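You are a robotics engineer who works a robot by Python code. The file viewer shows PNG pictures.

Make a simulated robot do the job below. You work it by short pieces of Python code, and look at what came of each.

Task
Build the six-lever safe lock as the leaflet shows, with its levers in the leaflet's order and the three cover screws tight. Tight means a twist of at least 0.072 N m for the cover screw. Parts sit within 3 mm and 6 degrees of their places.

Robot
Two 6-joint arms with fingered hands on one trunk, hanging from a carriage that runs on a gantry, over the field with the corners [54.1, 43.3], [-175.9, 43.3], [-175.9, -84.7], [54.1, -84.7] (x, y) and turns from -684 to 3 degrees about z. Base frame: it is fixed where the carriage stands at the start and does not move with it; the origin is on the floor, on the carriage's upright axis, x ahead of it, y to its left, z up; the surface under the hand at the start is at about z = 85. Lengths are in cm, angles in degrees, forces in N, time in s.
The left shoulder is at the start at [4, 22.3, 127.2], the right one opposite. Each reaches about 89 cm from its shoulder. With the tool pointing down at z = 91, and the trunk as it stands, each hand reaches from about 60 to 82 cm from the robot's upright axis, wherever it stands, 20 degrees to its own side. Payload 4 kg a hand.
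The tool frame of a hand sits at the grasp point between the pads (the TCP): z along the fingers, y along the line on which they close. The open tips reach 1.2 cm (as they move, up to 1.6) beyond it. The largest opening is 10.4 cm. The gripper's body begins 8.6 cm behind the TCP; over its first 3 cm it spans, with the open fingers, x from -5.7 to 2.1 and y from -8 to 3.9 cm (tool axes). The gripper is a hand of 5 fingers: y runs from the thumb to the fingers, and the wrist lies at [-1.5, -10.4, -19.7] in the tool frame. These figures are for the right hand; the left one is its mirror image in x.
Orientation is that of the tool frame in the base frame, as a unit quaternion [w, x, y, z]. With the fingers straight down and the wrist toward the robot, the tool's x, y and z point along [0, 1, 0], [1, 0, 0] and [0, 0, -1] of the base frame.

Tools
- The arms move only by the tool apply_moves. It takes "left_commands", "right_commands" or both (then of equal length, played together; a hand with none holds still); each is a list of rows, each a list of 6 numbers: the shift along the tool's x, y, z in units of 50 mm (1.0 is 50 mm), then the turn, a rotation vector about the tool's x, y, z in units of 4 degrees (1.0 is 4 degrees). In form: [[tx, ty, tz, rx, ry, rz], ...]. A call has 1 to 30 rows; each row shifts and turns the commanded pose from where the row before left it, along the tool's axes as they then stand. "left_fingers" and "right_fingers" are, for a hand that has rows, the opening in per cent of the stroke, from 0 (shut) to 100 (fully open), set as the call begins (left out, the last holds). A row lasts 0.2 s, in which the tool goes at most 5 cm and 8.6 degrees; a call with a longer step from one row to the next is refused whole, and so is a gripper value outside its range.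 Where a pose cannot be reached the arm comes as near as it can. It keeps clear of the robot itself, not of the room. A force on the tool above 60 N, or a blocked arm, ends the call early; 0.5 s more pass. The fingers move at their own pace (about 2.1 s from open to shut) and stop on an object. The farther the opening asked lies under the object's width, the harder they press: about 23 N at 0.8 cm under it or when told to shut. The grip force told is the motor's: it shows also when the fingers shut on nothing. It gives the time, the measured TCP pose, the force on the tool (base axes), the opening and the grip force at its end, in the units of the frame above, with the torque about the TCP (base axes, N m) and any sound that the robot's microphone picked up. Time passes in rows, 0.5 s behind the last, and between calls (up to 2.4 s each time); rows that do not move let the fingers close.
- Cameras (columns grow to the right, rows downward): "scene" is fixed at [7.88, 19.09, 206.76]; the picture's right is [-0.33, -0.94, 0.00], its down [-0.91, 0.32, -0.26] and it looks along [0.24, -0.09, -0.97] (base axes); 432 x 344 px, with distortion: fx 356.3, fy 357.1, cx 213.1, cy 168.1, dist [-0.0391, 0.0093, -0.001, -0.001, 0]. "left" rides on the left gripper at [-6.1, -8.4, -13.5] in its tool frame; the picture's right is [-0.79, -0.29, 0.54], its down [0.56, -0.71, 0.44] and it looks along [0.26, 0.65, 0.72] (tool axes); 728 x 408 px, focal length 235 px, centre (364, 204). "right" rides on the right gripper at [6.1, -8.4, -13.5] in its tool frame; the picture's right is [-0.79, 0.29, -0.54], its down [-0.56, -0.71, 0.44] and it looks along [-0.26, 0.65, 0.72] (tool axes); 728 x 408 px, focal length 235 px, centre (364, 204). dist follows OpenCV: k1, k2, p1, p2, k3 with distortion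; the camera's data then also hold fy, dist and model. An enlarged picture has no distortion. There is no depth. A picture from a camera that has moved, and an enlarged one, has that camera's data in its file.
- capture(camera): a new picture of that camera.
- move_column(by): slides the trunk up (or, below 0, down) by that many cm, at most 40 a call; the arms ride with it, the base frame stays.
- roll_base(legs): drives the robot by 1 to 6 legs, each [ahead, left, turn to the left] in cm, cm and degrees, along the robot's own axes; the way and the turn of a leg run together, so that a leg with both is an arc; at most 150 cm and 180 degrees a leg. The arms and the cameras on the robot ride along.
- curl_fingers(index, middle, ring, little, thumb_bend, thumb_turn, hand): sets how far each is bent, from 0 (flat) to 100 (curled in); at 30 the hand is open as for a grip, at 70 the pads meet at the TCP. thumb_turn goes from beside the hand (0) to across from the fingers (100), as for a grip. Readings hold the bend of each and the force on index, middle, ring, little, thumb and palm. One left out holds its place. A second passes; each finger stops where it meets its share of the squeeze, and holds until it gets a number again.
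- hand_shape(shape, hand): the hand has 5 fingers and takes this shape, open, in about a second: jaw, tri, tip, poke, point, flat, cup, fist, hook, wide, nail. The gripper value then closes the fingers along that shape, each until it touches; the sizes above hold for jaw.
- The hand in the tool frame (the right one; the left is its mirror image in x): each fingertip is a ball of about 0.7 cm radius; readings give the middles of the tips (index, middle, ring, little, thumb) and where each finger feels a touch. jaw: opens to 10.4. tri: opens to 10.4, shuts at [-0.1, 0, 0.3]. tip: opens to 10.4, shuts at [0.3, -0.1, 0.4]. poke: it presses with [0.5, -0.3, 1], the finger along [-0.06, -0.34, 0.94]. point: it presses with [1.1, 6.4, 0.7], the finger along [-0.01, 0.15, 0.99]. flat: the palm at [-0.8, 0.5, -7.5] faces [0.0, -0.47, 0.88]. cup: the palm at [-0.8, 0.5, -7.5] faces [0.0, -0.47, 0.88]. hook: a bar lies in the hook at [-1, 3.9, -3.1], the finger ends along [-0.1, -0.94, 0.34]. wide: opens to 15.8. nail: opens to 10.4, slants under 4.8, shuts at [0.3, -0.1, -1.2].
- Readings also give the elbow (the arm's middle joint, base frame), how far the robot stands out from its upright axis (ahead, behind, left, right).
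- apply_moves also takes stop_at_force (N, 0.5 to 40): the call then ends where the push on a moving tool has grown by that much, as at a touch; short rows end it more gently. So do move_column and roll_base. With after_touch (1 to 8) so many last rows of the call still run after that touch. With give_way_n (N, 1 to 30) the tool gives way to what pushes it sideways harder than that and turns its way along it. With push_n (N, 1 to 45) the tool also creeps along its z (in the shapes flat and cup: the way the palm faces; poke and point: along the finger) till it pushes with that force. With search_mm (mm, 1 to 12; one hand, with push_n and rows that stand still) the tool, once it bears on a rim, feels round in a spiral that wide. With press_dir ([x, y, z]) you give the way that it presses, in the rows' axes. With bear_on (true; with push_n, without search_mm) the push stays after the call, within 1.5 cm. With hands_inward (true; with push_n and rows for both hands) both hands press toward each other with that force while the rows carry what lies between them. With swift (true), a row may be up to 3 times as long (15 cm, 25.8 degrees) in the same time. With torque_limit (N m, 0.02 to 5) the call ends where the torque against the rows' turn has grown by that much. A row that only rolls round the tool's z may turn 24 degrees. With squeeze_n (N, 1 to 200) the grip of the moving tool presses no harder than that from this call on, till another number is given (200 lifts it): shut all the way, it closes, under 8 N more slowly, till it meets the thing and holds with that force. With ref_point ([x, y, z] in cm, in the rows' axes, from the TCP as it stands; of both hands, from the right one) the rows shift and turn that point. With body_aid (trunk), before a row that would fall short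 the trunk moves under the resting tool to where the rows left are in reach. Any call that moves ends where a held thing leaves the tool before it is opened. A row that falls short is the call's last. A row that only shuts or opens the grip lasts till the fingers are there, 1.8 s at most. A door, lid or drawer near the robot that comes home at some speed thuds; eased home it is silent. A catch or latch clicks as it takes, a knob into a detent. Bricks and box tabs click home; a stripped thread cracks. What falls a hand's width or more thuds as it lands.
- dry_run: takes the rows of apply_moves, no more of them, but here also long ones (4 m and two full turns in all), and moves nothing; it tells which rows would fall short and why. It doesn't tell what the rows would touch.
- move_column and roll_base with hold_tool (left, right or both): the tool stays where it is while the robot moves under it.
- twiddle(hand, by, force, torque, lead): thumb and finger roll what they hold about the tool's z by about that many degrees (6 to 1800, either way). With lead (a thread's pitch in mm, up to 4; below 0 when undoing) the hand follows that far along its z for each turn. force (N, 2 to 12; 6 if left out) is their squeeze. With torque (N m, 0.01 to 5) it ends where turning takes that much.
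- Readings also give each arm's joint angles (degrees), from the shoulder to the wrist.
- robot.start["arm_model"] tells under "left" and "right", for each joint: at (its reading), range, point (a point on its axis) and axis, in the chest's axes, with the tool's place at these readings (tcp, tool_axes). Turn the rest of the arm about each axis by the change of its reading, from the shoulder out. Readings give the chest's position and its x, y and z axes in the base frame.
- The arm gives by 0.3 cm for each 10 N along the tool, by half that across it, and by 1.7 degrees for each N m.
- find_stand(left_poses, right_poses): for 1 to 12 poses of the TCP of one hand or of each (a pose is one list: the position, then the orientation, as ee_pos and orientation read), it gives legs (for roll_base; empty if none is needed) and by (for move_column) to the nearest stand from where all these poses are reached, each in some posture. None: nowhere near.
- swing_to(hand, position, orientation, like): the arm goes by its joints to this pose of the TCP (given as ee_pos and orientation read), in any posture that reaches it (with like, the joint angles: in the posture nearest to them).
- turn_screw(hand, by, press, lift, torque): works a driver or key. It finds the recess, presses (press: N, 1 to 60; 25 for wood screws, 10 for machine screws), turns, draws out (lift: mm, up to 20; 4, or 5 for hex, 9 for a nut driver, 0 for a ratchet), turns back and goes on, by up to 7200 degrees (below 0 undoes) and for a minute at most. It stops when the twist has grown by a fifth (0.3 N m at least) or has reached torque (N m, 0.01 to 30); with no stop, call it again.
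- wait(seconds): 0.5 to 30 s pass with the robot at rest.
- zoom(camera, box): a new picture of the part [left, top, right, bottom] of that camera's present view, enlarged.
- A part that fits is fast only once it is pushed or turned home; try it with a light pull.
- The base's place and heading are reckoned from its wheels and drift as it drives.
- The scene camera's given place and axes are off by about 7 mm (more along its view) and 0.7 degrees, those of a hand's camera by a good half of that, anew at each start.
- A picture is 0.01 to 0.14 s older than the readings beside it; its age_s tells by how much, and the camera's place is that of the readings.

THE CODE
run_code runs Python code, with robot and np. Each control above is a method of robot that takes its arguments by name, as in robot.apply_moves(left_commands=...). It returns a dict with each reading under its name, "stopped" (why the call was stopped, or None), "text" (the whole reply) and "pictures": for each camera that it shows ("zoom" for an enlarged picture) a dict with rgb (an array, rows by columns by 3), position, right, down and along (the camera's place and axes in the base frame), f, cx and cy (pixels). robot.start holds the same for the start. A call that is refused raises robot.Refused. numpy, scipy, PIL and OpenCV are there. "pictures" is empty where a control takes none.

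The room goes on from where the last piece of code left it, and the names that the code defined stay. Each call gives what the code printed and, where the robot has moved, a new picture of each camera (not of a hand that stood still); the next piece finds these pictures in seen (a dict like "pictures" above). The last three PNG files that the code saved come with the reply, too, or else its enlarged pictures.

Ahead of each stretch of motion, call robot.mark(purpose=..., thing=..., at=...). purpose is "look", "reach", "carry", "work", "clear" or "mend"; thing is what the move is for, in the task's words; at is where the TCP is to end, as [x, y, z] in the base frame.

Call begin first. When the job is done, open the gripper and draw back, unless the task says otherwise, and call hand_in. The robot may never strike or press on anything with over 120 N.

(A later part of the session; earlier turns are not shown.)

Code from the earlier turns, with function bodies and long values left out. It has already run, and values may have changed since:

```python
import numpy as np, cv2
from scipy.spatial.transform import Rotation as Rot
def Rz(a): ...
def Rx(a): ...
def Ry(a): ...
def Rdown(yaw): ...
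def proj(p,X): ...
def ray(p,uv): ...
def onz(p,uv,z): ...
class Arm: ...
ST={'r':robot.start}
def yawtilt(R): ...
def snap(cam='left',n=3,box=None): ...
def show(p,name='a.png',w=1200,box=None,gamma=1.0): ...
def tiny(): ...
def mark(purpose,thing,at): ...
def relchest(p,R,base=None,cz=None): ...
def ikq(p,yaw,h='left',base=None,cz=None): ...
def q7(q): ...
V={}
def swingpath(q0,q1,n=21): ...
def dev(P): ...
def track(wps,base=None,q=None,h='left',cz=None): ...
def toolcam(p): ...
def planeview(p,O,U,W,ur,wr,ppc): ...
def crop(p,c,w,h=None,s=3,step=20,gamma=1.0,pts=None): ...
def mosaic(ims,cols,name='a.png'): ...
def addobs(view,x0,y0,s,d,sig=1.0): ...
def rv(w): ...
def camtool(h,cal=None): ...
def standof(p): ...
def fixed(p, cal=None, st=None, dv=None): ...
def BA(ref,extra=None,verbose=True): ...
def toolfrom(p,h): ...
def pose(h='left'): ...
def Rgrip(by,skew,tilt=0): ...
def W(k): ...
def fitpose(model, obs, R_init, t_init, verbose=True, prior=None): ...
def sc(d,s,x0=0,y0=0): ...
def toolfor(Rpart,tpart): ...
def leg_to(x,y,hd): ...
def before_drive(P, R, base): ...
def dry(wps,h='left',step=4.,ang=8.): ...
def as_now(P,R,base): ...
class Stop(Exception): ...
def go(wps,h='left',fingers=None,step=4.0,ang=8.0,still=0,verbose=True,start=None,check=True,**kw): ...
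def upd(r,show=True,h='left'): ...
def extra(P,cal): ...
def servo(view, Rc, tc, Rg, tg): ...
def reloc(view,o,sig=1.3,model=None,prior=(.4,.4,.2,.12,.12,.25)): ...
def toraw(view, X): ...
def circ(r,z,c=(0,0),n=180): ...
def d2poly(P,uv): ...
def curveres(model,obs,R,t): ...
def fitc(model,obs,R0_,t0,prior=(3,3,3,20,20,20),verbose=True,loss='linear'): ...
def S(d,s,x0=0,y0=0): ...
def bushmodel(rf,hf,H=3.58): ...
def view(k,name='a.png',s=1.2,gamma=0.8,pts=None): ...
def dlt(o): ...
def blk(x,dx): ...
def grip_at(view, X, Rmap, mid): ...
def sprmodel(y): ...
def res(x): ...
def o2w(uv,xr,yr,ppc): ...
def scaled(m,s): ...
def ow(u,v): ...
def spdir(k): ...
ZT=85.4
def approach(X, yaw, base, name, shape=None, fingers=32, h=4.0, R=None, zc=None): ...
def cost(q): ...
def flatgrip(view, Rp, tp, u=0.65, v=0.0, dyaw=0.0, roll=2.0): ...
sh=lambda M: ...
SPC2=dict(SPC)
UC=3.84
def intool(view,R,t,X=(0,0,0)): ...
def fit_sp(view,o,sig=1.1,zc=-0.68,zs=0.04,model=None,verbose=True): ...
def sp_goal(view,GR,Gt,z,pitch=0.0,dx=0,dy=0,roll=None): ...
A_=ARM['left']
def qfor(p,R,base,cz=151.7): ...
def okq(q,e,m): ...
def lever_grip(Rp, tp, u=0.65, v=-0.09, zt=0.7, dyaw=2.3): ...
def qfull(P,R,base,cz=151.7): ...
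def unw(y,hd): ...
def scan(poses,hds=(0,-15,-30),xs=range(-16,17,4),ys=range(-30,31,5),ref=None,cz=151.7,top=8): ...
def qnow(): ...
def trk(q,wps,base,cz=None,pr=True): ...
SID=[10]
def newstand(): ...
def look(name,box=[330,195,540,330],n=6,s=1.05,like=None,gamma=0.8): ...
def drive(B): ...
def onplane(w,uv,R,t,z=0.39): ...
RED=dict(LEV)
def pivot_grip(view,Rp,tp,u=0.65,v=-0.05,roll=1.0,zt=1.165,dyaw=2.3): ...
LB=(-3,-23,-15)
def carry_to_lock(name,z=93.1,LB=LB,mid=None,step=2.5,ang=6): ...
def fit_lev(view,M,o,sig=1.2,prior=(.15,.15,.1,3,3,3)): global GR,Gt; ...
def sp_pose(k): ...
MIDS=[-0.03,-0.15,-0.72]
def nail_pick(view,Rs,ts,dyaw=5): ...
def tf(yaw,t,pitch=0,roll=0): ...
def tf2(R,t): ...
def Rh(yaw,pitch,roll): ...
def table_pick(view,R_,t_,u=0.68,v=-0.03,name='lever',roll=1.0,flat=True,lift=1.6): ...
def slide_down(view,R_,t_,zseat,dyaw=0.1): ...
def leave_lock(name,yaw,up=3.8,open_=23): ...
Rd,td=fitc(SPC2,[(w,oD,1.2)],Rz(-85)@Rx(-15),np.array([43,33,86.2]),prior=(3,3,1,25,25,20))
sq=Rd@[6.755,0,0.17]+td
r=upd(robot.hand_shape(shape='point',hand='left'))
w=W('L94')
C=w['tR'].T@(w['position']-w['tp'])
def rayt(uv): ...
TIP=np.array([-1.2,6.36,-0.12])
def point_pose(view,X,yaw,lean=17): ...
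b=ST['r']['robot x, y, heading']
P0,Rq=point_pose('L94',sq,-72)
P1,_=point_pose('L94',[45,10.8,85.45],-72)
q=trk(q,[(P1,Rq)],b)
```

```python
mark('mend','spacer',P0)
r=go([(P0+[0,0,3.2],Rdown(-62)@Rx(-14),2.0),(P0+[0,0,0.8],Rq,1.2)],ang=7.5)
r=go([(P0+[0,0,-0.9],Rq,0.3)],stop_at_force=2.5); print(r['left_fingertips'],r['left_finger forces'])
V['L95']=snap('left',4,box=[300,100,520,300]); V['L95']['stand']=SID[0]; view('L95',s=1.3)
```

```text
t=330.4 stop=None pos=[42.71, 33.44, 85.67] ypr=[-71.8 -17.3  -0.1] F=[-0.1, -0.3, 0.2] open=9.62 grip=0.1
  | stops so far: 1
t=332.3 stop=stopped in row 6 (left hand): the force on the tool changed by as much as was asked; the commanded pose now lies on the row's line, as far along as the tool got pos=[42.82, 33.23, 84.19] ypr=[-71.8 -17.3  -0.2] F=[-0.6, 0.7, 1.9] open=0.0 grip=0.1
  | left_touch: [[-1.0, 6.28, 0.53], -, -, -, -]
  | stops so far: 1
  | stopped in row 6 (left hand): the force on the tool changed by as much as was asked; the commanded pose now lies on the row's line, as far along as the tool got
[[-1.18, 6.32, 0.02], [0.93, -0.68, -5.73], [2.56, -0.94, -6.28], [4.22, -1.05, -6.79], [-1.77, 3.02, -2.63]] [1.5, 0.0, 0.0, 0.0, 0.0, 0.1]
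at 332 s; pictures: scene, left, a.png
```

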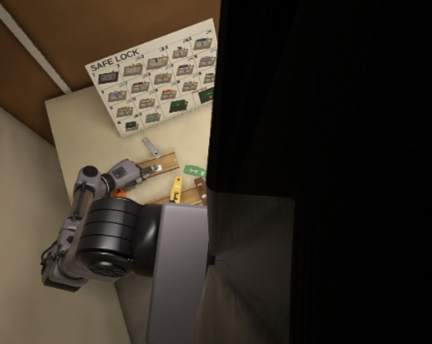

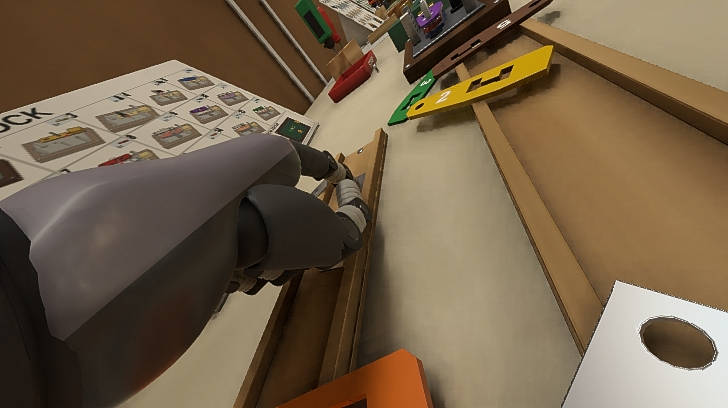

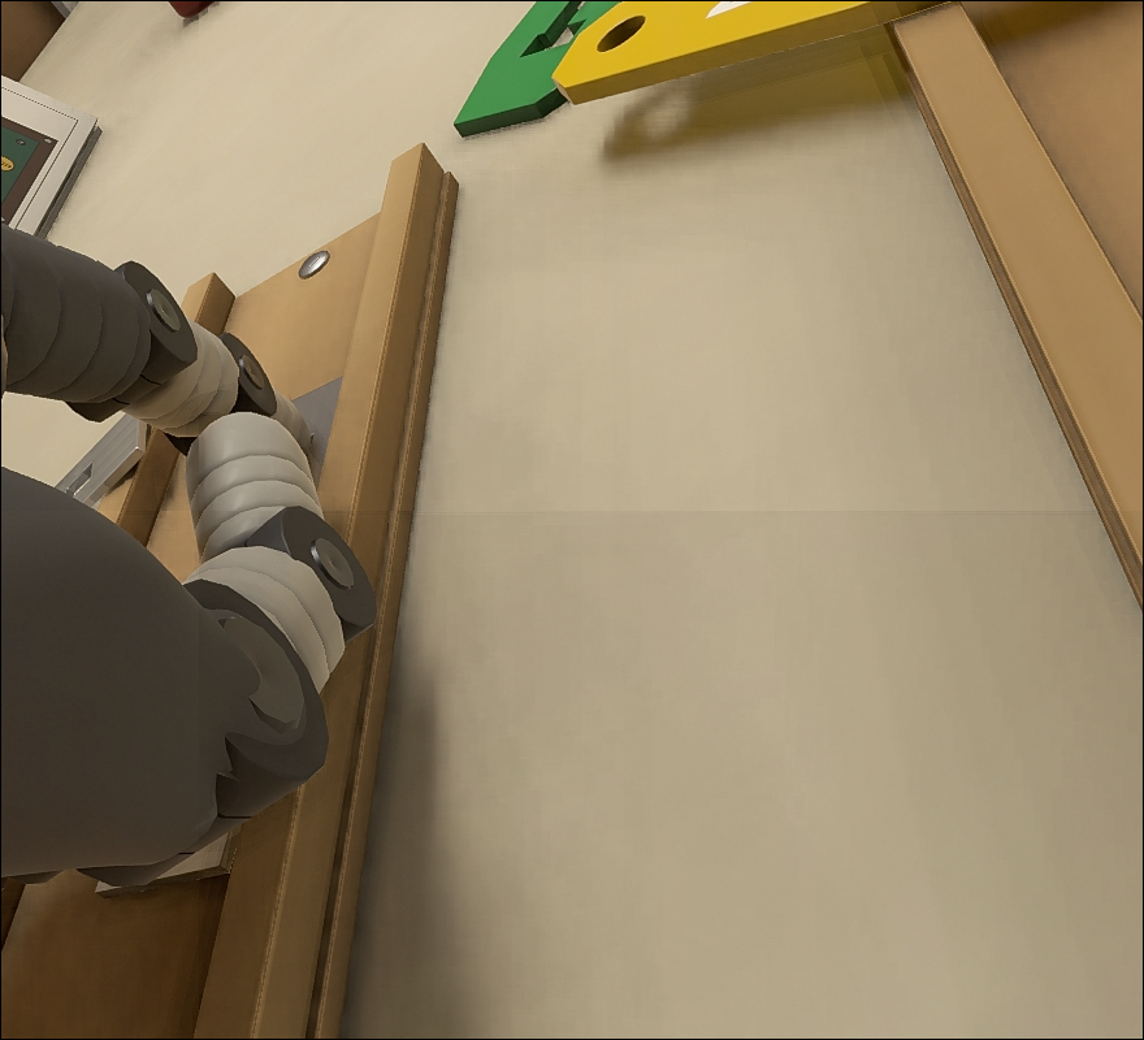

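```python
p,R=pose(); dn=[float(v) for v in R.T@[0,0,-1]]
mark('mend','spacer',P1)
r=go([(p+[0,-0.6,0],R,0.3),(p+[0.1,-7.0,0],R,0.9)],push_n=2.5,press_dir=dn); print(r['left_fingertips'],r['left_finger forces'])
V['L96']=snap('left',4,box=[250,100,470,330]); V['L96']['stand']=SID[0]; view('L96',s=1.2)
```

```text
t=334.7 stop=None pos=[42.84, 26.25, 84.35] ypr=[-71.7 -17.1  -0.3] F=[0.2, 0.9, 2.6] open=0.0 grip=0.0
  | left_touch: [[-1.01, 6.31, 0.49], -, -, -, -]
  | stops so far: 1
[[-1.16, 6.22, 0.01], [0.93, -0.68, -5.73], [2.56, -0.94, -6.28], [4.22, -1.05, -6.79], [-1.77, 3.02, -2.63]] [3.3, 0.0, 0.1, 0.0, 0.0, 0.0]
at 335 s; pictures: scene, left, a.png
```

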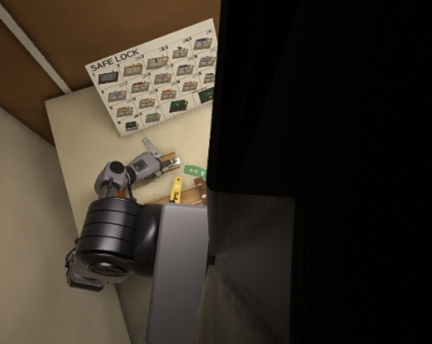

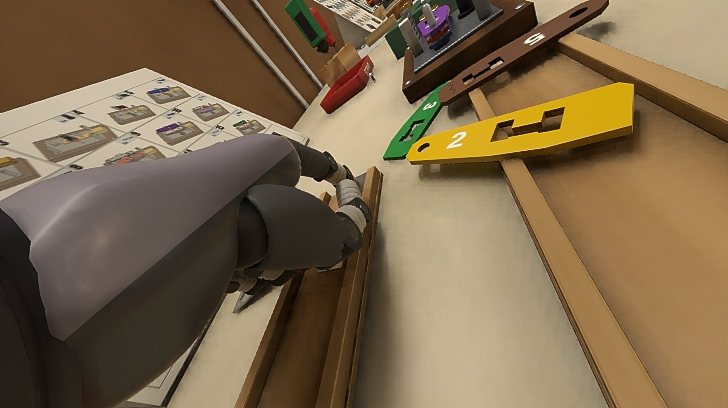

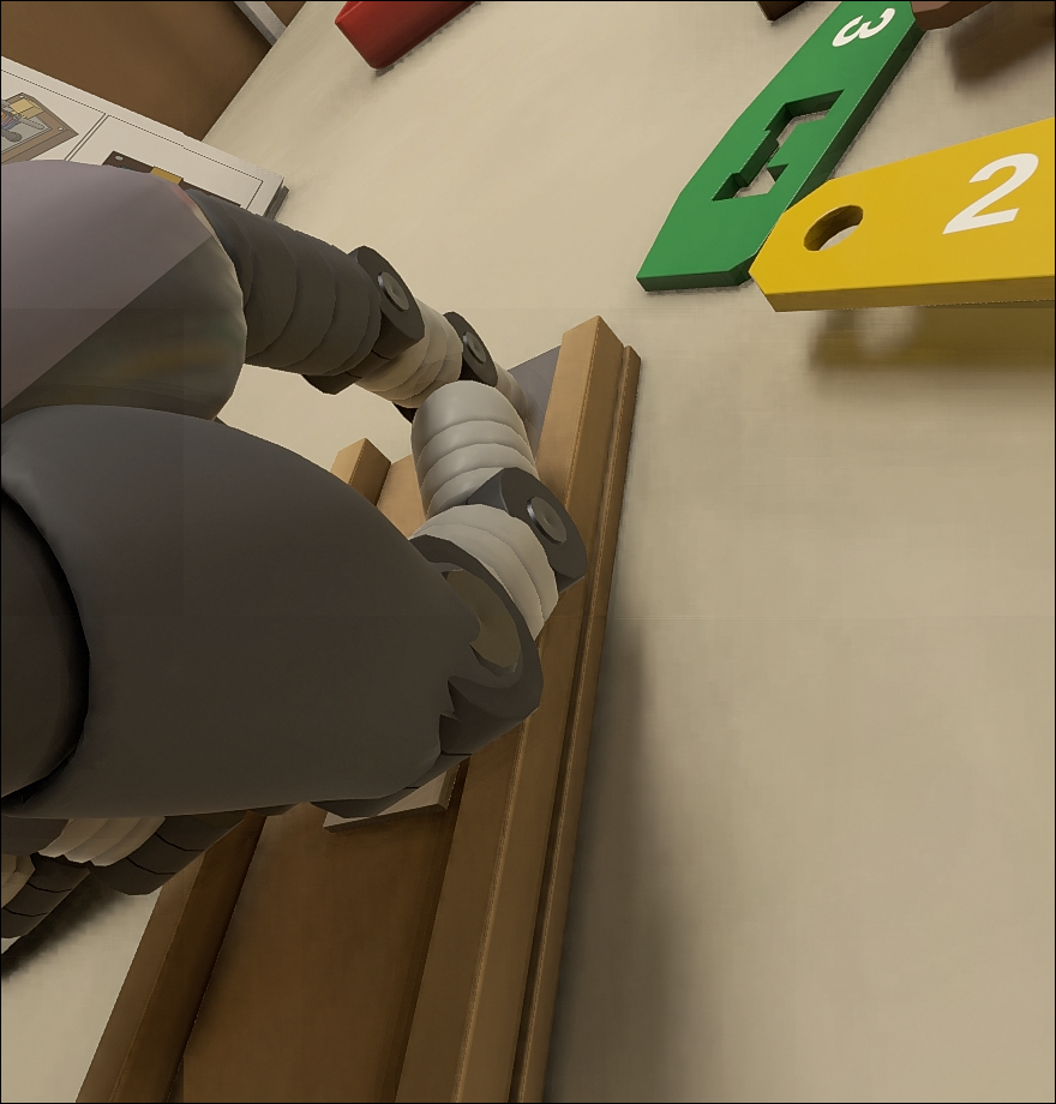

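```python
p,R=pose(); dn=[float(v) for v in R.T@[0,0,-1]]
r=go([(p+[0,-0.9,0],R,0.45),(p+[0.05,-1.7,-0.2],R,0.27),(p+[0.2,-3,-0.3],R,0.5),(p+[1.3,-9.5,-0.38],R,0.9)],push_n=2.5,press_dir=dn); print(r['left_fingertips'],r['left_finger forces'])
V['L97']=snap('left',4,box=[250,100,470,330]); V['L97']['stand']=SID[0]; view('L97',s=1.2)
V['S28']=snap('scene',6,box=[150,135,222,192]); show(V['S28'],'b.png',w=900,gamma=0.8)
```

```text
t=338.6 stop=None pos=[44.22, 16.73, 83.81] ypr=[-71.9 -16.6  -0.3] F=[-0.5, -0.5, -0.1] open=0.0 grip=0.0
  | stops so far: 1
[[-1.16, 6.22, 0.01], [0.93, -0.68, -5.73], [2.56, -0.94, -6.28], [4.22, -1.05, -6.79], [-1.77, 3.07, -2.73]] [0.1, 0.0, 0.0, 0.0, 0.0, 0.0]
at 339 s; pictures: scene, left, a.png, b.png
```

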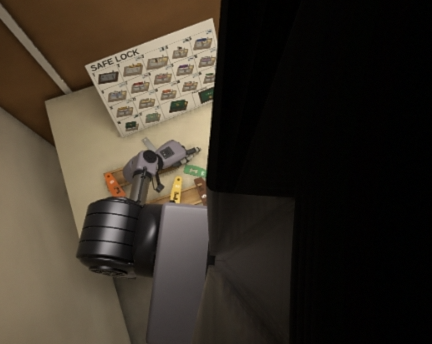

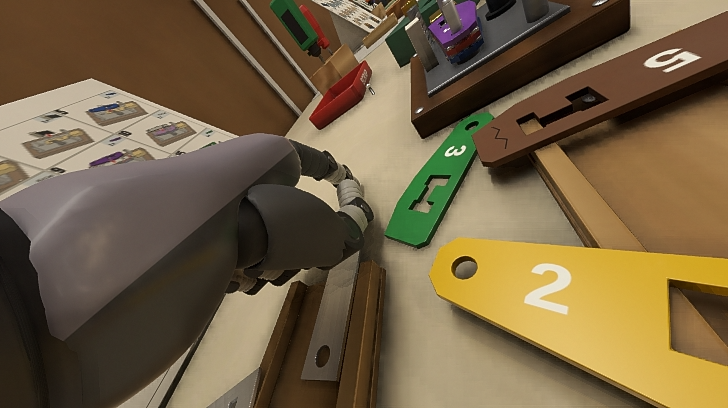

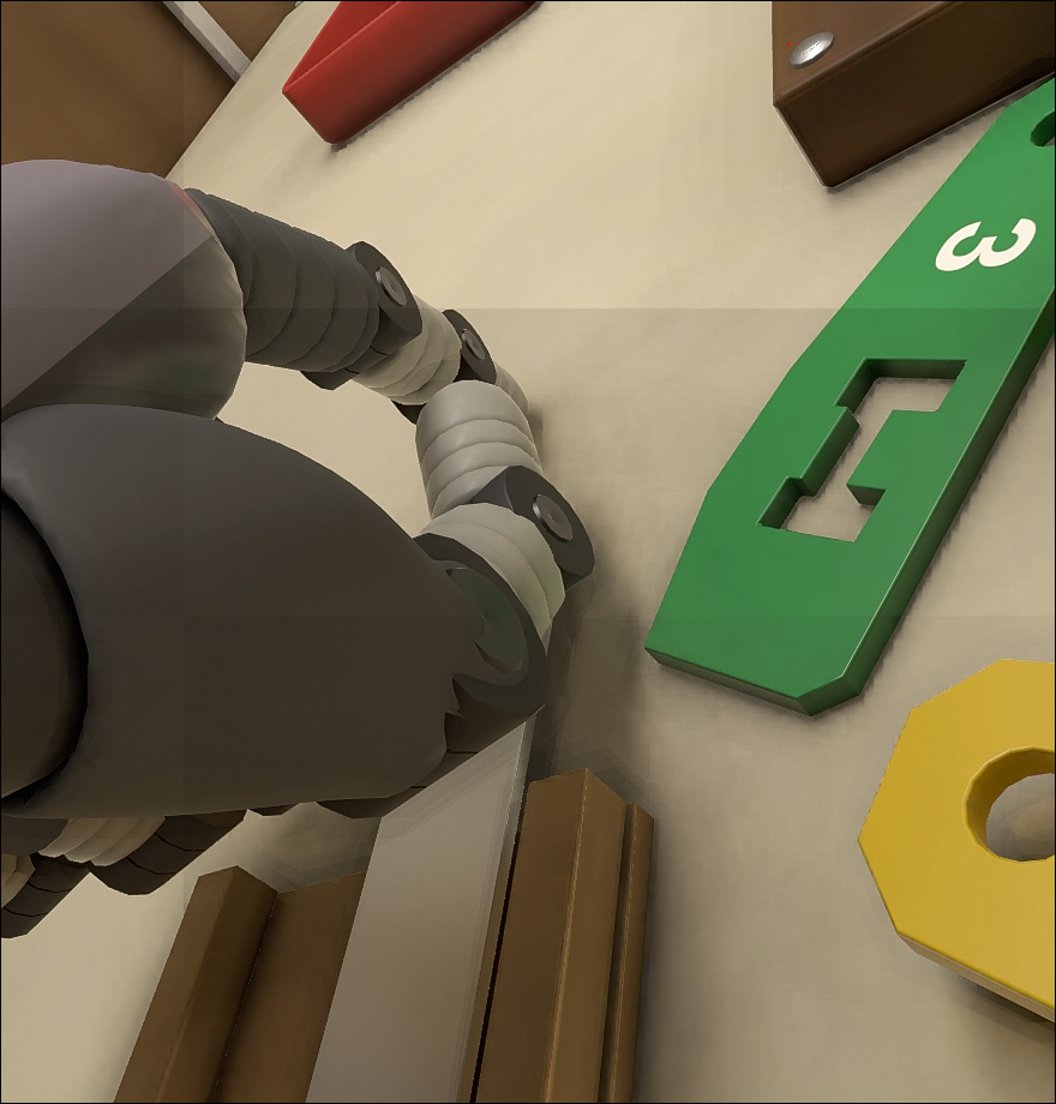

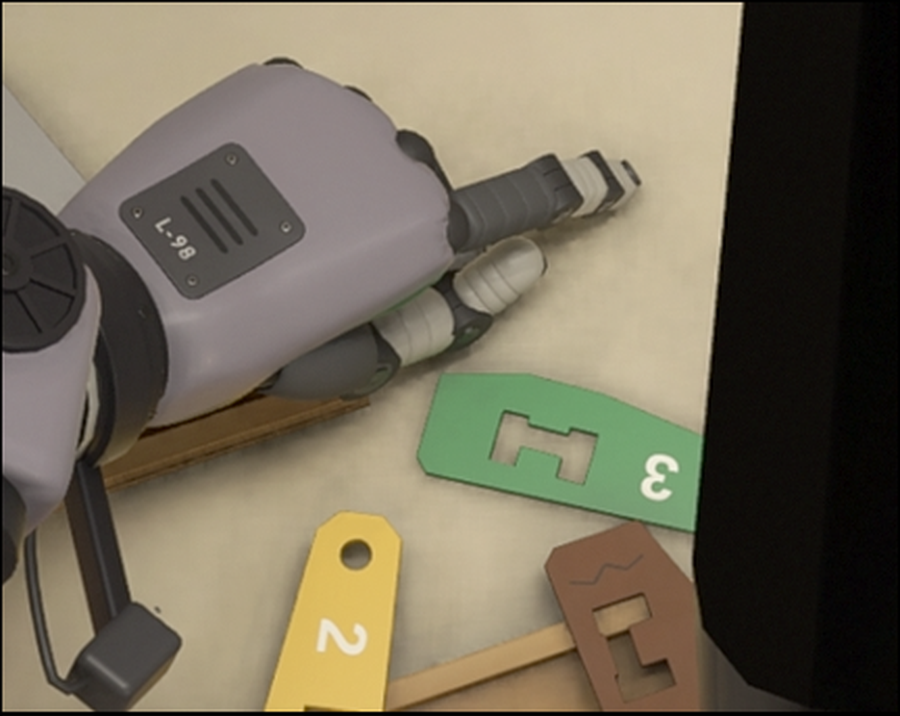

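```python
V['L98']=snap('left',3,box=[280,90,728,408]); V['L98']['stand']=SID[0]; view('L98',s=1.0,gamma=0.7)
```

```text
at 339 s; pictures: a.png
```

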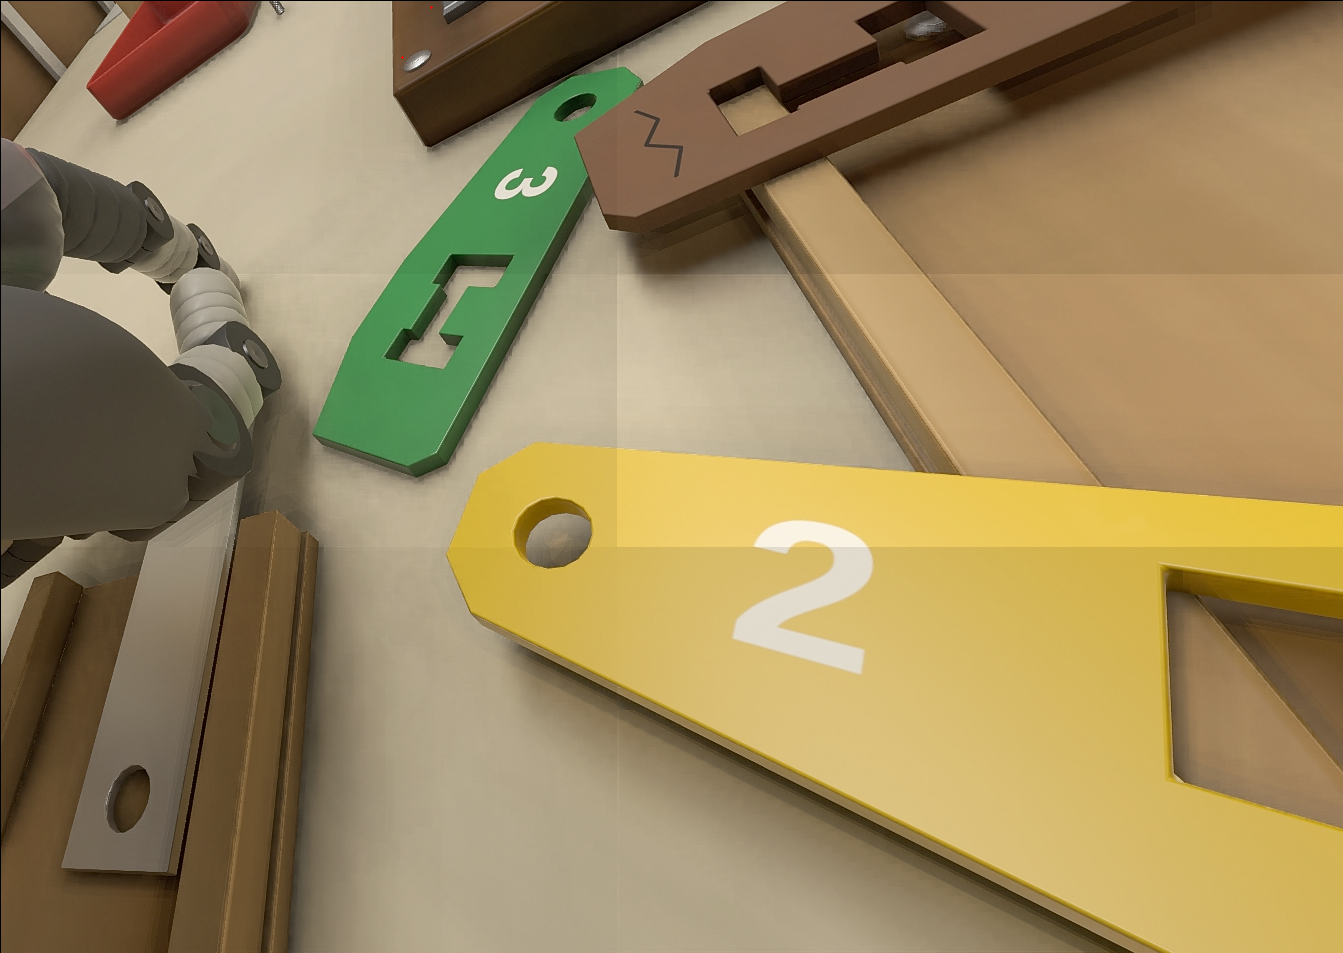

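```python
w=W('L98')
oD=dict(c=(128,798),a=(62,865),e=(169,872),near=[(240,490),(205,680)],far=[(147,543),(105,702)])
Rd,td=fitc(SPC2,[(w,oD,1.2)],Rz(-88)@Ry(3),np.array([43.3,23,85.8]),prior=(3,3,.3,3,6,10))
for k in 'abde': print(k,(Rd@(SPC2[k]*[1,1,0])+td).round(2))
print('com',Rd@[UC,0,0]+td)
oY=dict(c=(553,533),p1=(470,611),p2=(446,553),p3=(480,472),p4=(537,442),g4=(1161,565),g3=(1170,778),edge=[(1340,506),(900,470)])
Ry_,ty_=fitc(RED,[(w,oY,1.5)],Rz(154),np.array([37.3,21,86.5]),prior=(3,3,2,20,20,10))
for X in [(-.6,-1.19,0),(-.6,1.19,0),(9.2,-1.3,0),(9,1.5,0),(4.6,0,0)]: print(X,(Ry_@X+ty_).round(2))
oG=dict(c=(575,107),t1=(440,455),t2=(410,466),t3=(313,433),g1=(385,356),g2=(447,369),g3=(452,254),g4=(514,255))
Rgn,tgn=fitc(RED,[(w,oG,1.5)],Rz(56),np.array([35.3,10.3,85.3]),prior=(3,3,2,.5,.5,10))
print('chan end',onz(w,np.array([(135,578),(85,588)]),tgn[2]+0.4),onz(w,np.array([(276,512),(240,518)]),tgn[2]+1.2))
print('tip',w['tp']+w['tR']@TIP)
```

```text
t [44.124 23.246 85.444] ypr [-90.807  -0.3     2.224] rms 0.57 max 0.9 sd [0.16 0.03 0.15 0.57 1.18 0.5 ]
a [45.24 24.13 85.48]
b [45.1  14.68 85.53]
d [42.9  14.71 85.45]
e [43.04 24.16 85.4 ]
com [44.069 19.406 85.464]
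t [36.818 21.03  86.352] ypr [153.028  -0.055  -0.362] rms 0.66 max 1.2 sd [0.01 0.01 0.01 0.71 0.43 0.23]
(-0.6, -1.19, 0) [37.89 21.82 86.36]
(-0.6, 1.19, 0) [36.81 19.7  86.34]
(9.2, -1.3, 0) [29.21 26.36 86.37]
(9, 1.5, 0) [28.12 23.78 86.35]
(4.6, 0, 0) [32.72 23.12 86.36]
t [35.03  10.303 85.16 ] ypr [55.602  0.038 -0.503] rms 0.68 max 1.5 sd [0.02 0.05 0.04 0.38 0.39 0.31]
chan end [[45.414 19.341 85.56 ]
 [46.951 19.269 85.56 ]] [[41.308 19.35  86.36 ]
 [42.096 19.262 86.36 ]]
tip [44.954 10.636 85.805]
at 339 s; pictures: none, as the robot has not moved
```

```python
sq=np.array([43.97,16.52,85.5])
p,R=pose(); w=W('L98'); tip=w['tp']+w['tR']@TIP
d=sq+[0,0,0.5]-tip; print(d)
mark('mend','spacer',p+d)
r=go([(p+[d[0]*0.2,d[1]*0.2,0.9],R,1.3),(p+[d[0],d[1],0.95],R,1.8)])
r=go([(p+d+[0,0,-0.5],R,0.3)],stop_at_force=2.5); print(r['left_finger forces'])
p,R=pose(); dn=[float(v) for v in R.T@[0,0,-1]]
r=go([(p+[0,-0.6,0],R,0.3),(p+[0.8,-5.7,-0.15],R,0.7)],push_n=3,press_dir=dn); print(r['left_fingertips'],r['left_finger forces'])
V['L99']=snap('left',4,box=[250,100,470,330]); V['L99']['stand']=SID[0]; view('L99',s=1.2)
V['S28']=snap('scene',6,box=[150,135,222,192]); show(V['S28'],'b.png',w=900,gamma=0.8)
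```

```text
[-0.984  5.884  0.195]
t=340.2 stop=None pos=[43.32, 22.65, 84.92] ypr=[-71.9 -16.7  -0.3] F=[0.0, 0.7, -0.8] open=0.0 grip=0.0
  | stops so far: 1
t=341.6 stop=stopped in row 5 (left hand): the force on the tool changed by as much as was asked; the commanded pose now lies on the row's line, as far along as the tool got pos=[43.36, 22.53, 84.08] ypr=[-71.9 -16.7  -0.3] F=[-1.7, -0.3, 0.6] open=0.0 grip=0.0
  | left_touch: [-, -, -, -, [-1.66, 0.74, -1.93]]
  | stops so far: 1
  | stopped in row 5 (left hand): the force on the tool changed by as much as was asked; the commanded pose now lies on the row's line, as far along as the tool got
[0.0, 0.0, 0.0, 0.1, 0.5, 0.0]
t=344.0 stop=None pos=[44.06, 16.85, 83.75] ypr=[-71.8 -16.7  -0.3] F=[0.1, 0.5, 1.0] open=0.0 grip=0.2
  | left_touch: [[-1.07, 6.11, 0.59], -, -, -, -]
  | stops so far: 1
[[-1.16, 6.22, 0.01], [0.93, -0.68, -5.73], [2.56, -0.94, -6.28], [4.22, -1.05, -6.79], [-1.66, 3.11, -2.71]] [0.9, 0.0, 0.1, 0.0, 0.0, 0.0]
at 344 s; pictures: scene, a.png, b.png
```

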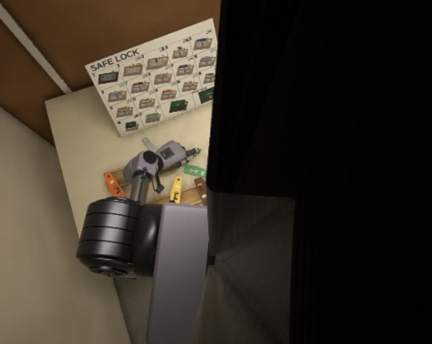

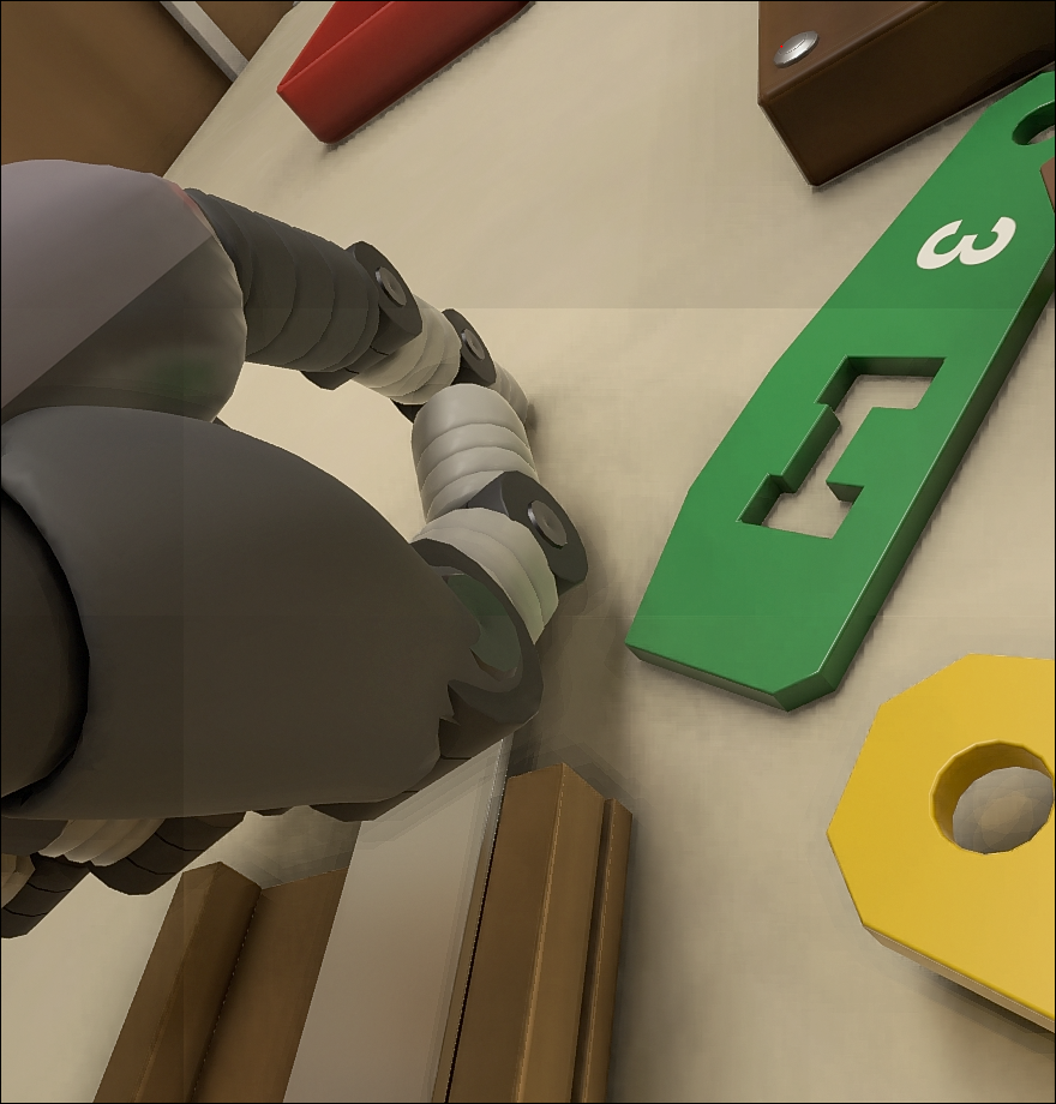

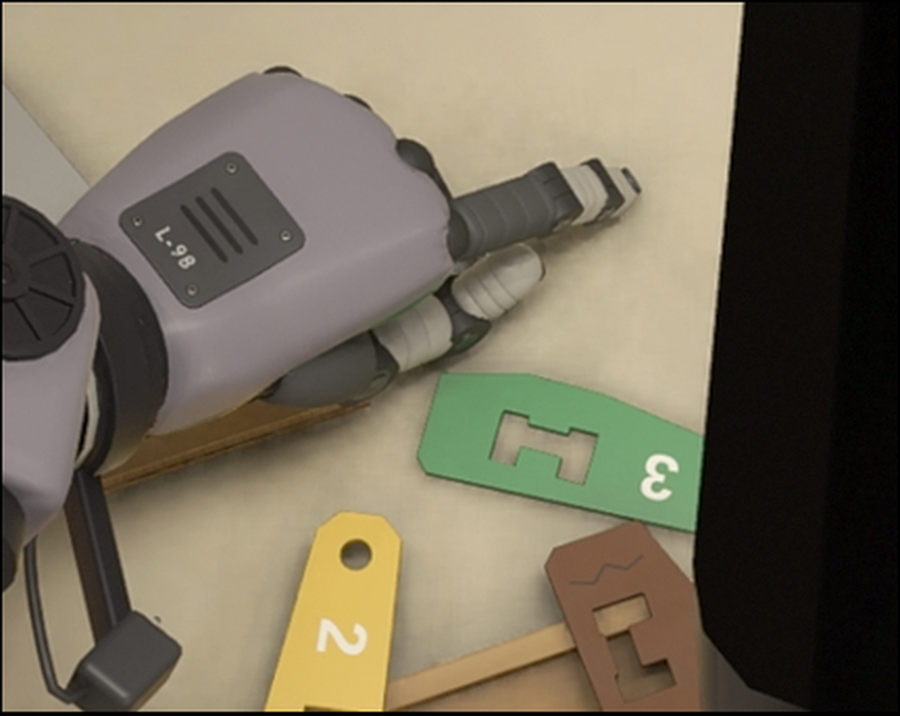

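```python
V['L100']=snap('left',3,box=[280,90,728,408]); V['L100']['stand']=SID[0]; w=W('L100')
crop(w,(330,620),660,660,s=1.5,step=50,gamma=0.7,pts=proj(w,np.array([SPC2[k] for k in ('a','e','c','q1','q2','q3','q4','b','d')])@Rd.T+td)).save('a.png')
print(w['tp']+w['tR']@TIP)
```

```text
[44.849 10.668 85.798]
at 344 s; pictures: a.png
```

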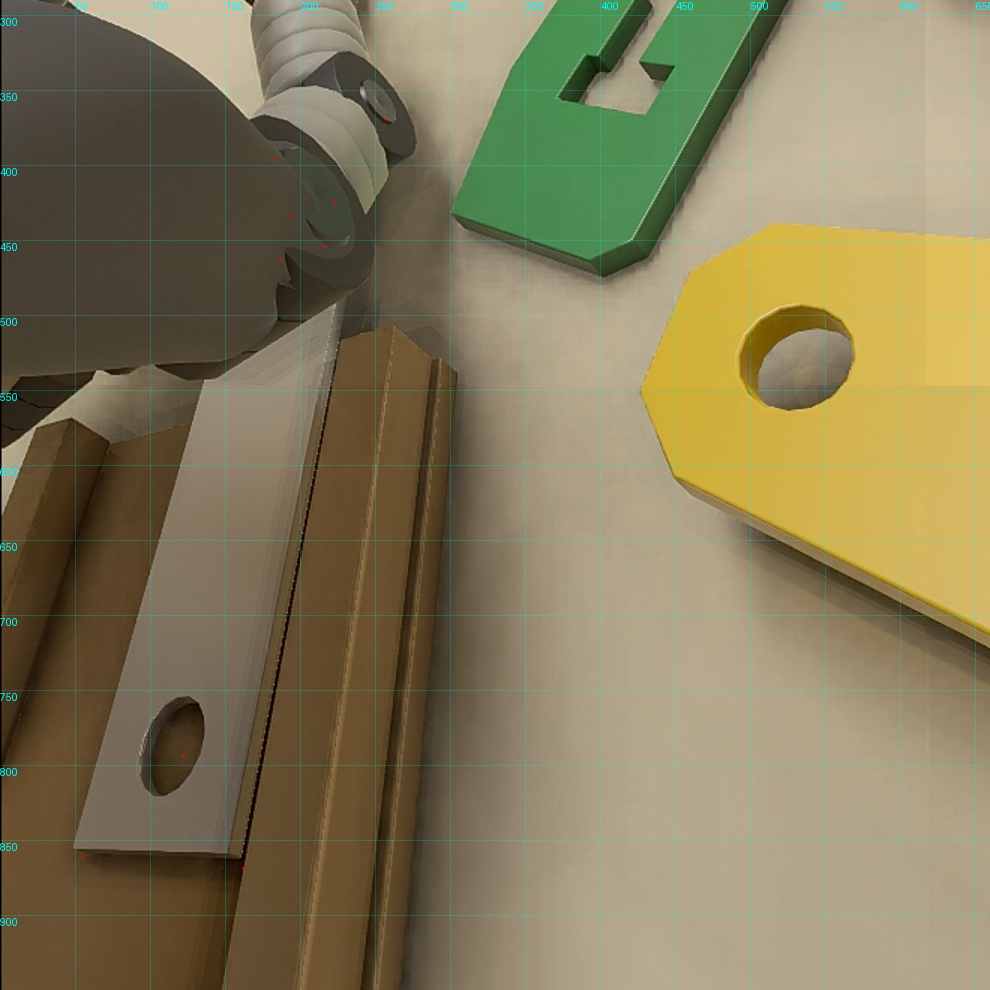

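```python
P0,Rq=point_pose('L100',[43.97,16.5,85.45],-84,lean=11)
print(P0,(P0+Rq@[-1.66,0.74,-1.93]).round(2))
p,R=pose(); mark('mend','spacer',P0)
r=go([(p+[0,1,1.1],R,1.3),(P0+[0,0,0.9],Rq,1.8)],ang=5)
r=go([(P0+[0,0,-0.4],Rq,0.3)],stop_at_force=2.5); f=r['left_finger forces']; print(f,pose()[0]+pose()[1]@TIP)
if f[4]<0.3 and f[1]<0.3 and f[0]>0.3:
    p,R=pose(); dn=[float(v) for v in R.T@[0,0,-1]]
    r=go([(p+[0,-0.6,0],R,0.3),(p+[0.8,-5.7,-0.15],R,0.7)],push_n=3,press_dir=dn); print(r['left_fingertips'],r['left_finger forces'])
V['L99']=snap('left',4,box=[250,100,470,330]); V['L99']['stand']=SID[0]; view('L99',s=1.2)
V['S28']=snap('scene',6,box=[150,135,222,192]); show(V['S28'],'b.png',w=900,gamma=0.8)
```

```text
[44.513 22.812 84.669] [42.9  22.28 86.7 ]
t=345.5 stop=None pos=[44.54, 22.97, 85.55] ypr=[-84.1 -10.9   0.1] F=[0.3, 0.3, 0.1] open=0.0 grip=0.0
  | stops so far: 1
t=347.1 stop=stopped in row 5 (left hand): the force on the tool changed by as much as was asked; the commanded pose now lies on the row's line, as far along as the tool got pos=[44.51, 22.61, 84.48] ypr=[-83.9 -11.   -0. ] F=[0.5, -0.8, 1.1] open=0.0 grip=0.0
  | left_touch: [[-1.18, 6.09, 0.4], -, -, -, -]
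  | stops so far: 1
  | stopped in row 5 (left hand): the force on the tool changed by as much as was asked; the commanded pose now lies on the row's line, as far along as the tool got
[1.8, 0.0, 0.0, 0.0, 0.0, 0.0] [43.82  16.349 86.046]
t=349.6 stop=None pos=[45.19, 17.04, 84.4] ypr=[-84.  -11.1  -0.1] F=[-0.3, 0.6, 3.5] open=9.63 grip=0.0
  | left_touch: [[-1.25, 6.39, 0.59], -, -, -, -]
  | stops so far: 1
[[-1.17, 6.31, 0.07], [0.93, -0.68, -5.73], [2.56, -0.94, -6.28], [4.22, -1.05, -6.79], [-1.66, 3.11, -2.71]] [3.4, 0.1, 0.1, 0.0, 0.0, 0.0]
at 350 s; pictures: scene, left, a.png, b.png
```

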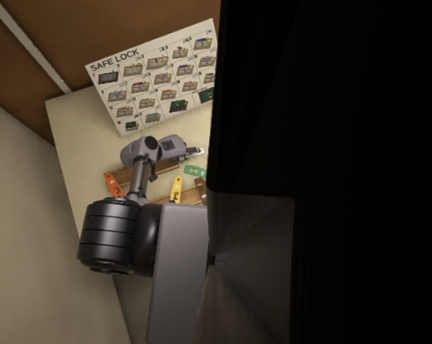

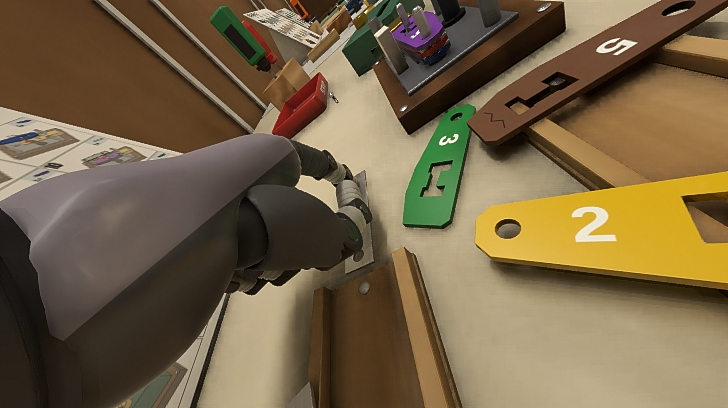

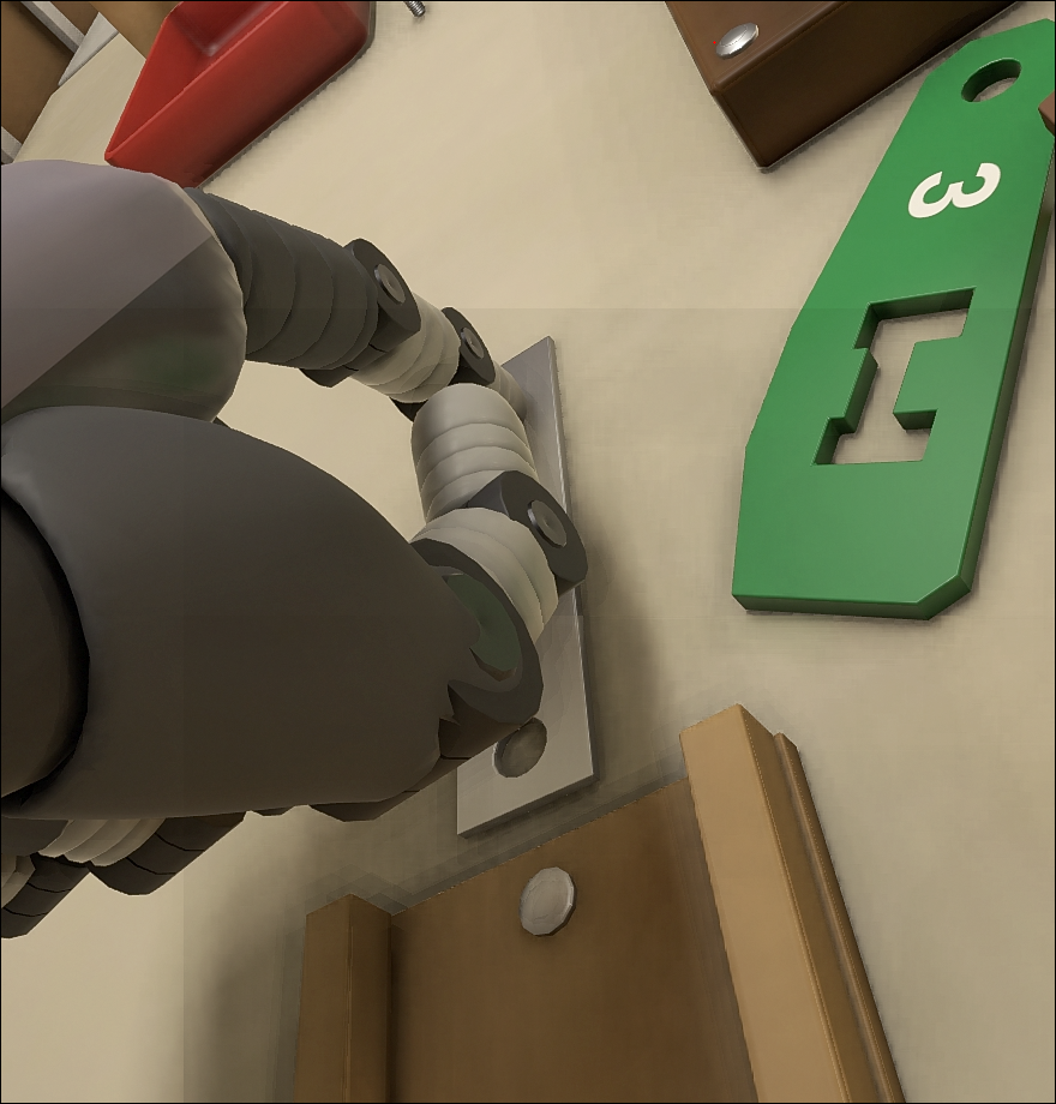

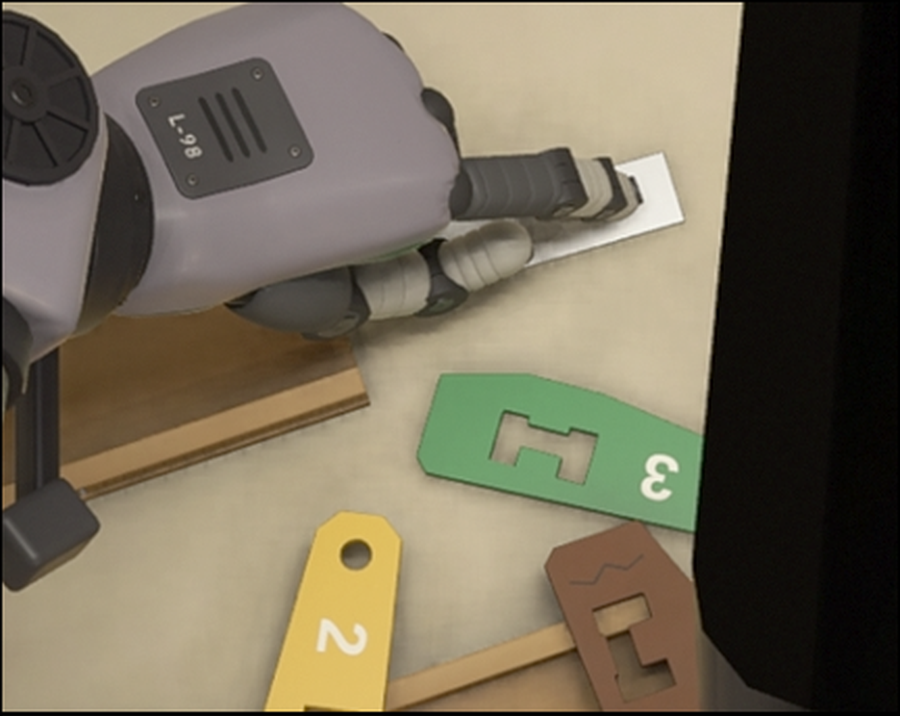

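```python
w=W('L99'); oD=S(dict(c=(520,747),a=(458,833),e=(594,774),d=(549,337)),1.2)
Rs,ts=fitc(SPC2,[(w,oD,1.2)],Rz(-86),np.array([44.2,17.5,85.2]),prior=(3,3,.1,.2,.2,10))
ts[2]=ZT; yaw=Rot.from_matrix(Rs).as_euler('ZYX',degrees=True)[0]+95
com=Rs@[UC,0,0]+ts; Rg=Rdown(yaw); Pg=com-Rg@MIDS; print(Pg,yaw)
b=ST['r']['robot x, y, heading']; p,R=pose()
wp=[(p+[0,0.3,1.5],R,1.5),(np.array([46,36,92.5]),Rdown(-35),3.0)]
q=trk(qnow(),wp,b); pr=A_.fk(q)[0]; print('after drive',Rz(-15)@pr+[LB[0],LB[1],151.7])
q=trk(q,[(Pg+[0,0,3],Rg),(Pg,Rg)],LB)
```

```text
t [44.819 17.611 85.237] ypr [-92.582  -0.099   0.01 ] rms 0.49 max 0.8 sd [0.04 0.05 0.05 0.17 0.2  0.23]
[44.794 13.812 84.687] 2.4179637043635154
q [-33.  28. 107.  27. -35.  -3.] margin 33 J2min 11 err 0.00 ymax 53 maxstep 14
after drive [35.521  6.681 92.551]
q [-11.  22.  72.  12. -26.  20.] margin 36 J2min 22 err 0.00 ymax 16 maxstep 6
at 350 s; pictures: none, as the robot has not moved
```

```python
Ph,Rhh=np.array([45.0,17.5,91.0]),Rdown(-55)
q=trk(qnow(),[(p+[0,0.2,1.5],R),(Ph,Rhh)],b)
for f in np.linspace(0,1,9)[1:]:
    bb=np.array(b)*(1-f)+np.array(LB)*f; q=trk(q,[(Ph,Rhh)],bb)
q=trk(q,[(Pg+[0,0,3],Rg),(Pg,Rg)],LB)
```

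```text
q [-16.  -0. 103.  21. -56. -37.] margin 23 J2min -0 err 0.00 ymax 39 maxstep 11
q [-17.   7. 103.  28. -55. -37.] margin 26 J2min 3 err 0.00 ymax 34 maxstep 4
q [-18.  14. 103.  35. -53. -38.] margin 34 J2min 11 err 0.00 ymax 34 maxstep 4
q [-18.  21. 101.  43. -51. -39.] margin 41 J2min 18 err 0.00 ymax 33 maxstep 4
q [-18.  28.  98.  51. -49. -42.] margin 44 J2min 25 err 0.00 ymax 32 maxstep 4
q [-18.  34.  94.  60. -47. -47.] margin 48 J2min 31 err 0.00 ymax 30 maxstep 5
q [-16.  39.  89.  70. -47. -54.] margin 49 J2min 36 err 0.00 ymax 28 maxstep 5
q [-12.  42.  81.  78. -49. -63.] margin 52 J2min 40 err 0.00 ymax 27 maxstep 4
q [ -7.  44.  72.  84. -53. -72.] margin 56 J2min 43 err 0.00 ymax 27 maxstep 5
q [-11.  22.  72.  12. -26.  20.] margin 45 J2min 22 err 0.00 ymax 26 maxstep 13
at 350 s; pictures: none, as the robot has not moved
```

```python
for B in [(-3,-23,-15),(-1,-21,-20),(2,-21,-20),(2,-19,-25),(5,-20,-25),(5,-18,-30)]:
    print(B)
    q=ikq([33.7,0.3,91.5],9,base=B)[0]; print('  lock',end=' '); q=trk(q,[([33.7,0.3,90.6],Rdown(9)),([33.7,-3.4,90.7],Rdown(15)),([33.7,0.3,94],Rdown(9))],B)
    print('  yellow',end=' '); q1=trk(q,[([36.2,21.3,92],Rdown(-114.7)),([36.2,21.3,86.7],Rdown(-114.7)),([36.2,21.3,89],Rdown(-114.7))],B)
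    print('  S1',end=' '); q1=trk(q,[([52,26.6,90],Rdown(-65)),([52,26.6,84.5],Rdown(-65))],B)
```

```text
(-3, -23, -15)
  lock q [-31.   2. 110. -19. -46.  35.] margin 17 J2min -6 err 0.00 ymax 3 maxstep 7
  yellow q [   5.   40.   52.   74.  -90. -132.] margin 24 J2min 8 err 0.00 ymax 30 maxstep 15
  S1 q [  39.   36.    2.   76.  -74. -122.] margin 0 J2min 10 err 12.53 ymax 32 maxstep 46
(-1, -21, -20)
  lock q [-37.   0. 111. -25. -44.  42.] margin 15 J2min -8 err 0.00 ymax 5 maxstep 6
  yellow q [ -12.   46.   66.   87.  -81. -125.] margin 21 J2min 6 err 0.00 ymax 30 maxstep 17
  S1 q [  20.   40.   20.   91.  -70. -113.] margin 18 J2min 9 err 9.42 ymax 35 maxstep 27
(2, -21, -20)
  lock q [-41.  -2. 113. -27. -41.  43.] margin 13 J2min -10 err 0.00 ymax 5 maxstep 7
  yellow q [ -20.   49.   72.   91.  -77. -124.] margin 16 J2min 4 err 0.00 ymax 30 maxstep 18
  S1 q [  14.   42.   27.   94.  -69. -112.] margin 20 J2min 7 err 8.00 ymax 37 maxstep 35
(2, -19, -25)
  lock q [-44.  -3. 113. -33. -40.  51.] margin 13 J2min -10 err 0.00 ymax 7 maxstep 6
  yellow q [ -29.   52.   77.   98.  -68. -123.] margin 11 J2min 2 err 0.00 ymax 32 maxstep 23
  S1 q [  14.   43.   16.   99.  -68. -118.] margin 14 J2min 6 err 6.10 ymax 37 maxstep 32
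(5, -20, -25)
  lock q [-49.  -4. 113. -36. -36.  54.] margin 12 J2min -11 err 0.00 ymax 7 maxstep 6
  yellow q [ -36.   54.   80.  102.  -64. -125.] margin 5 J2min 2 err 0.00 ymax 31 maxstep 33
  S1 q [  -0.   46.   33.  107.  -64. -112.] margin 16 J2min 5 err 3.90 ymax 37 maxstep 43
(5, -18, -30)
  lock q [-51.  -6. 113. -41. -36.  62.] margin 11 J2min -12 err 0.00 ymax 9 maxstep 6
  yellow q [ -44.   56.   83.  109.  -56. -125.] margin 1 J2min -0 err 0.02 ymax 32 maxstep 62
  S1 q [ 10.  42.   2. -62.  70.  30.] margin 0 J2min 3 err 11.98 ymax 37 maxstep 18
at 350 s; pictures: none, as the robot has not moved
```

```python
mark('reach','spacer',Pg)
r=go([(p+[0,0.2,1.5],R,1.5),(Ph,Rhh,2.5)])
upd(robot.hand_shape(shape='nail',hand='left'),False)
r=upd(robot.roll_base(legs=[leg_to(*LB)],hold_tool='left')); print(r['robot x, y, heading']); newstand()
if r['stopped']: raise Stop('drive')
r=go([(Pg+[0,0.5,4.0],Rdown(yaw-12),2),(Pg+[0,0,1.6],Rg,1.2)],fingers=30,still=1,ang=7.5); print(r['left_fingertips'])
look('L101')
```

```text
t=351.4 stop=None pos=[45.18, 17.42, 90.88] ypr=[-54.6   0.4  -0.1] F=[0.0, -0.6, 0.1] open=0.0 grip=0.1
  | stops so far: 1
t=360.3 stop=None pos=[44.9, 17.41, 90.7] ypr=[-54.4   0.4  -0.2] F=[-0.9, 0.5, -0.1] open=9.4 grip=0.2
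  | stops so far: 1
[-2.9, -22.87, -14.3]
t=362.8 stop=None pos=[44.7, 13.65, 86.31] ypr=[2.5 0.3 0. ] F=[0.2, -0.1, 0.7] open=3.15 grip=0.1
  | stops so far: 1
[[-0.7, 2.15, -1.22], [1.08, -0.38, -4.67], [2.61, -0.69, -5.7], [4.25, -0.97, -6.06], [-0.11, -2.27, -1.28]]
at 363 s; pictures: scene, right, left, a.png
```

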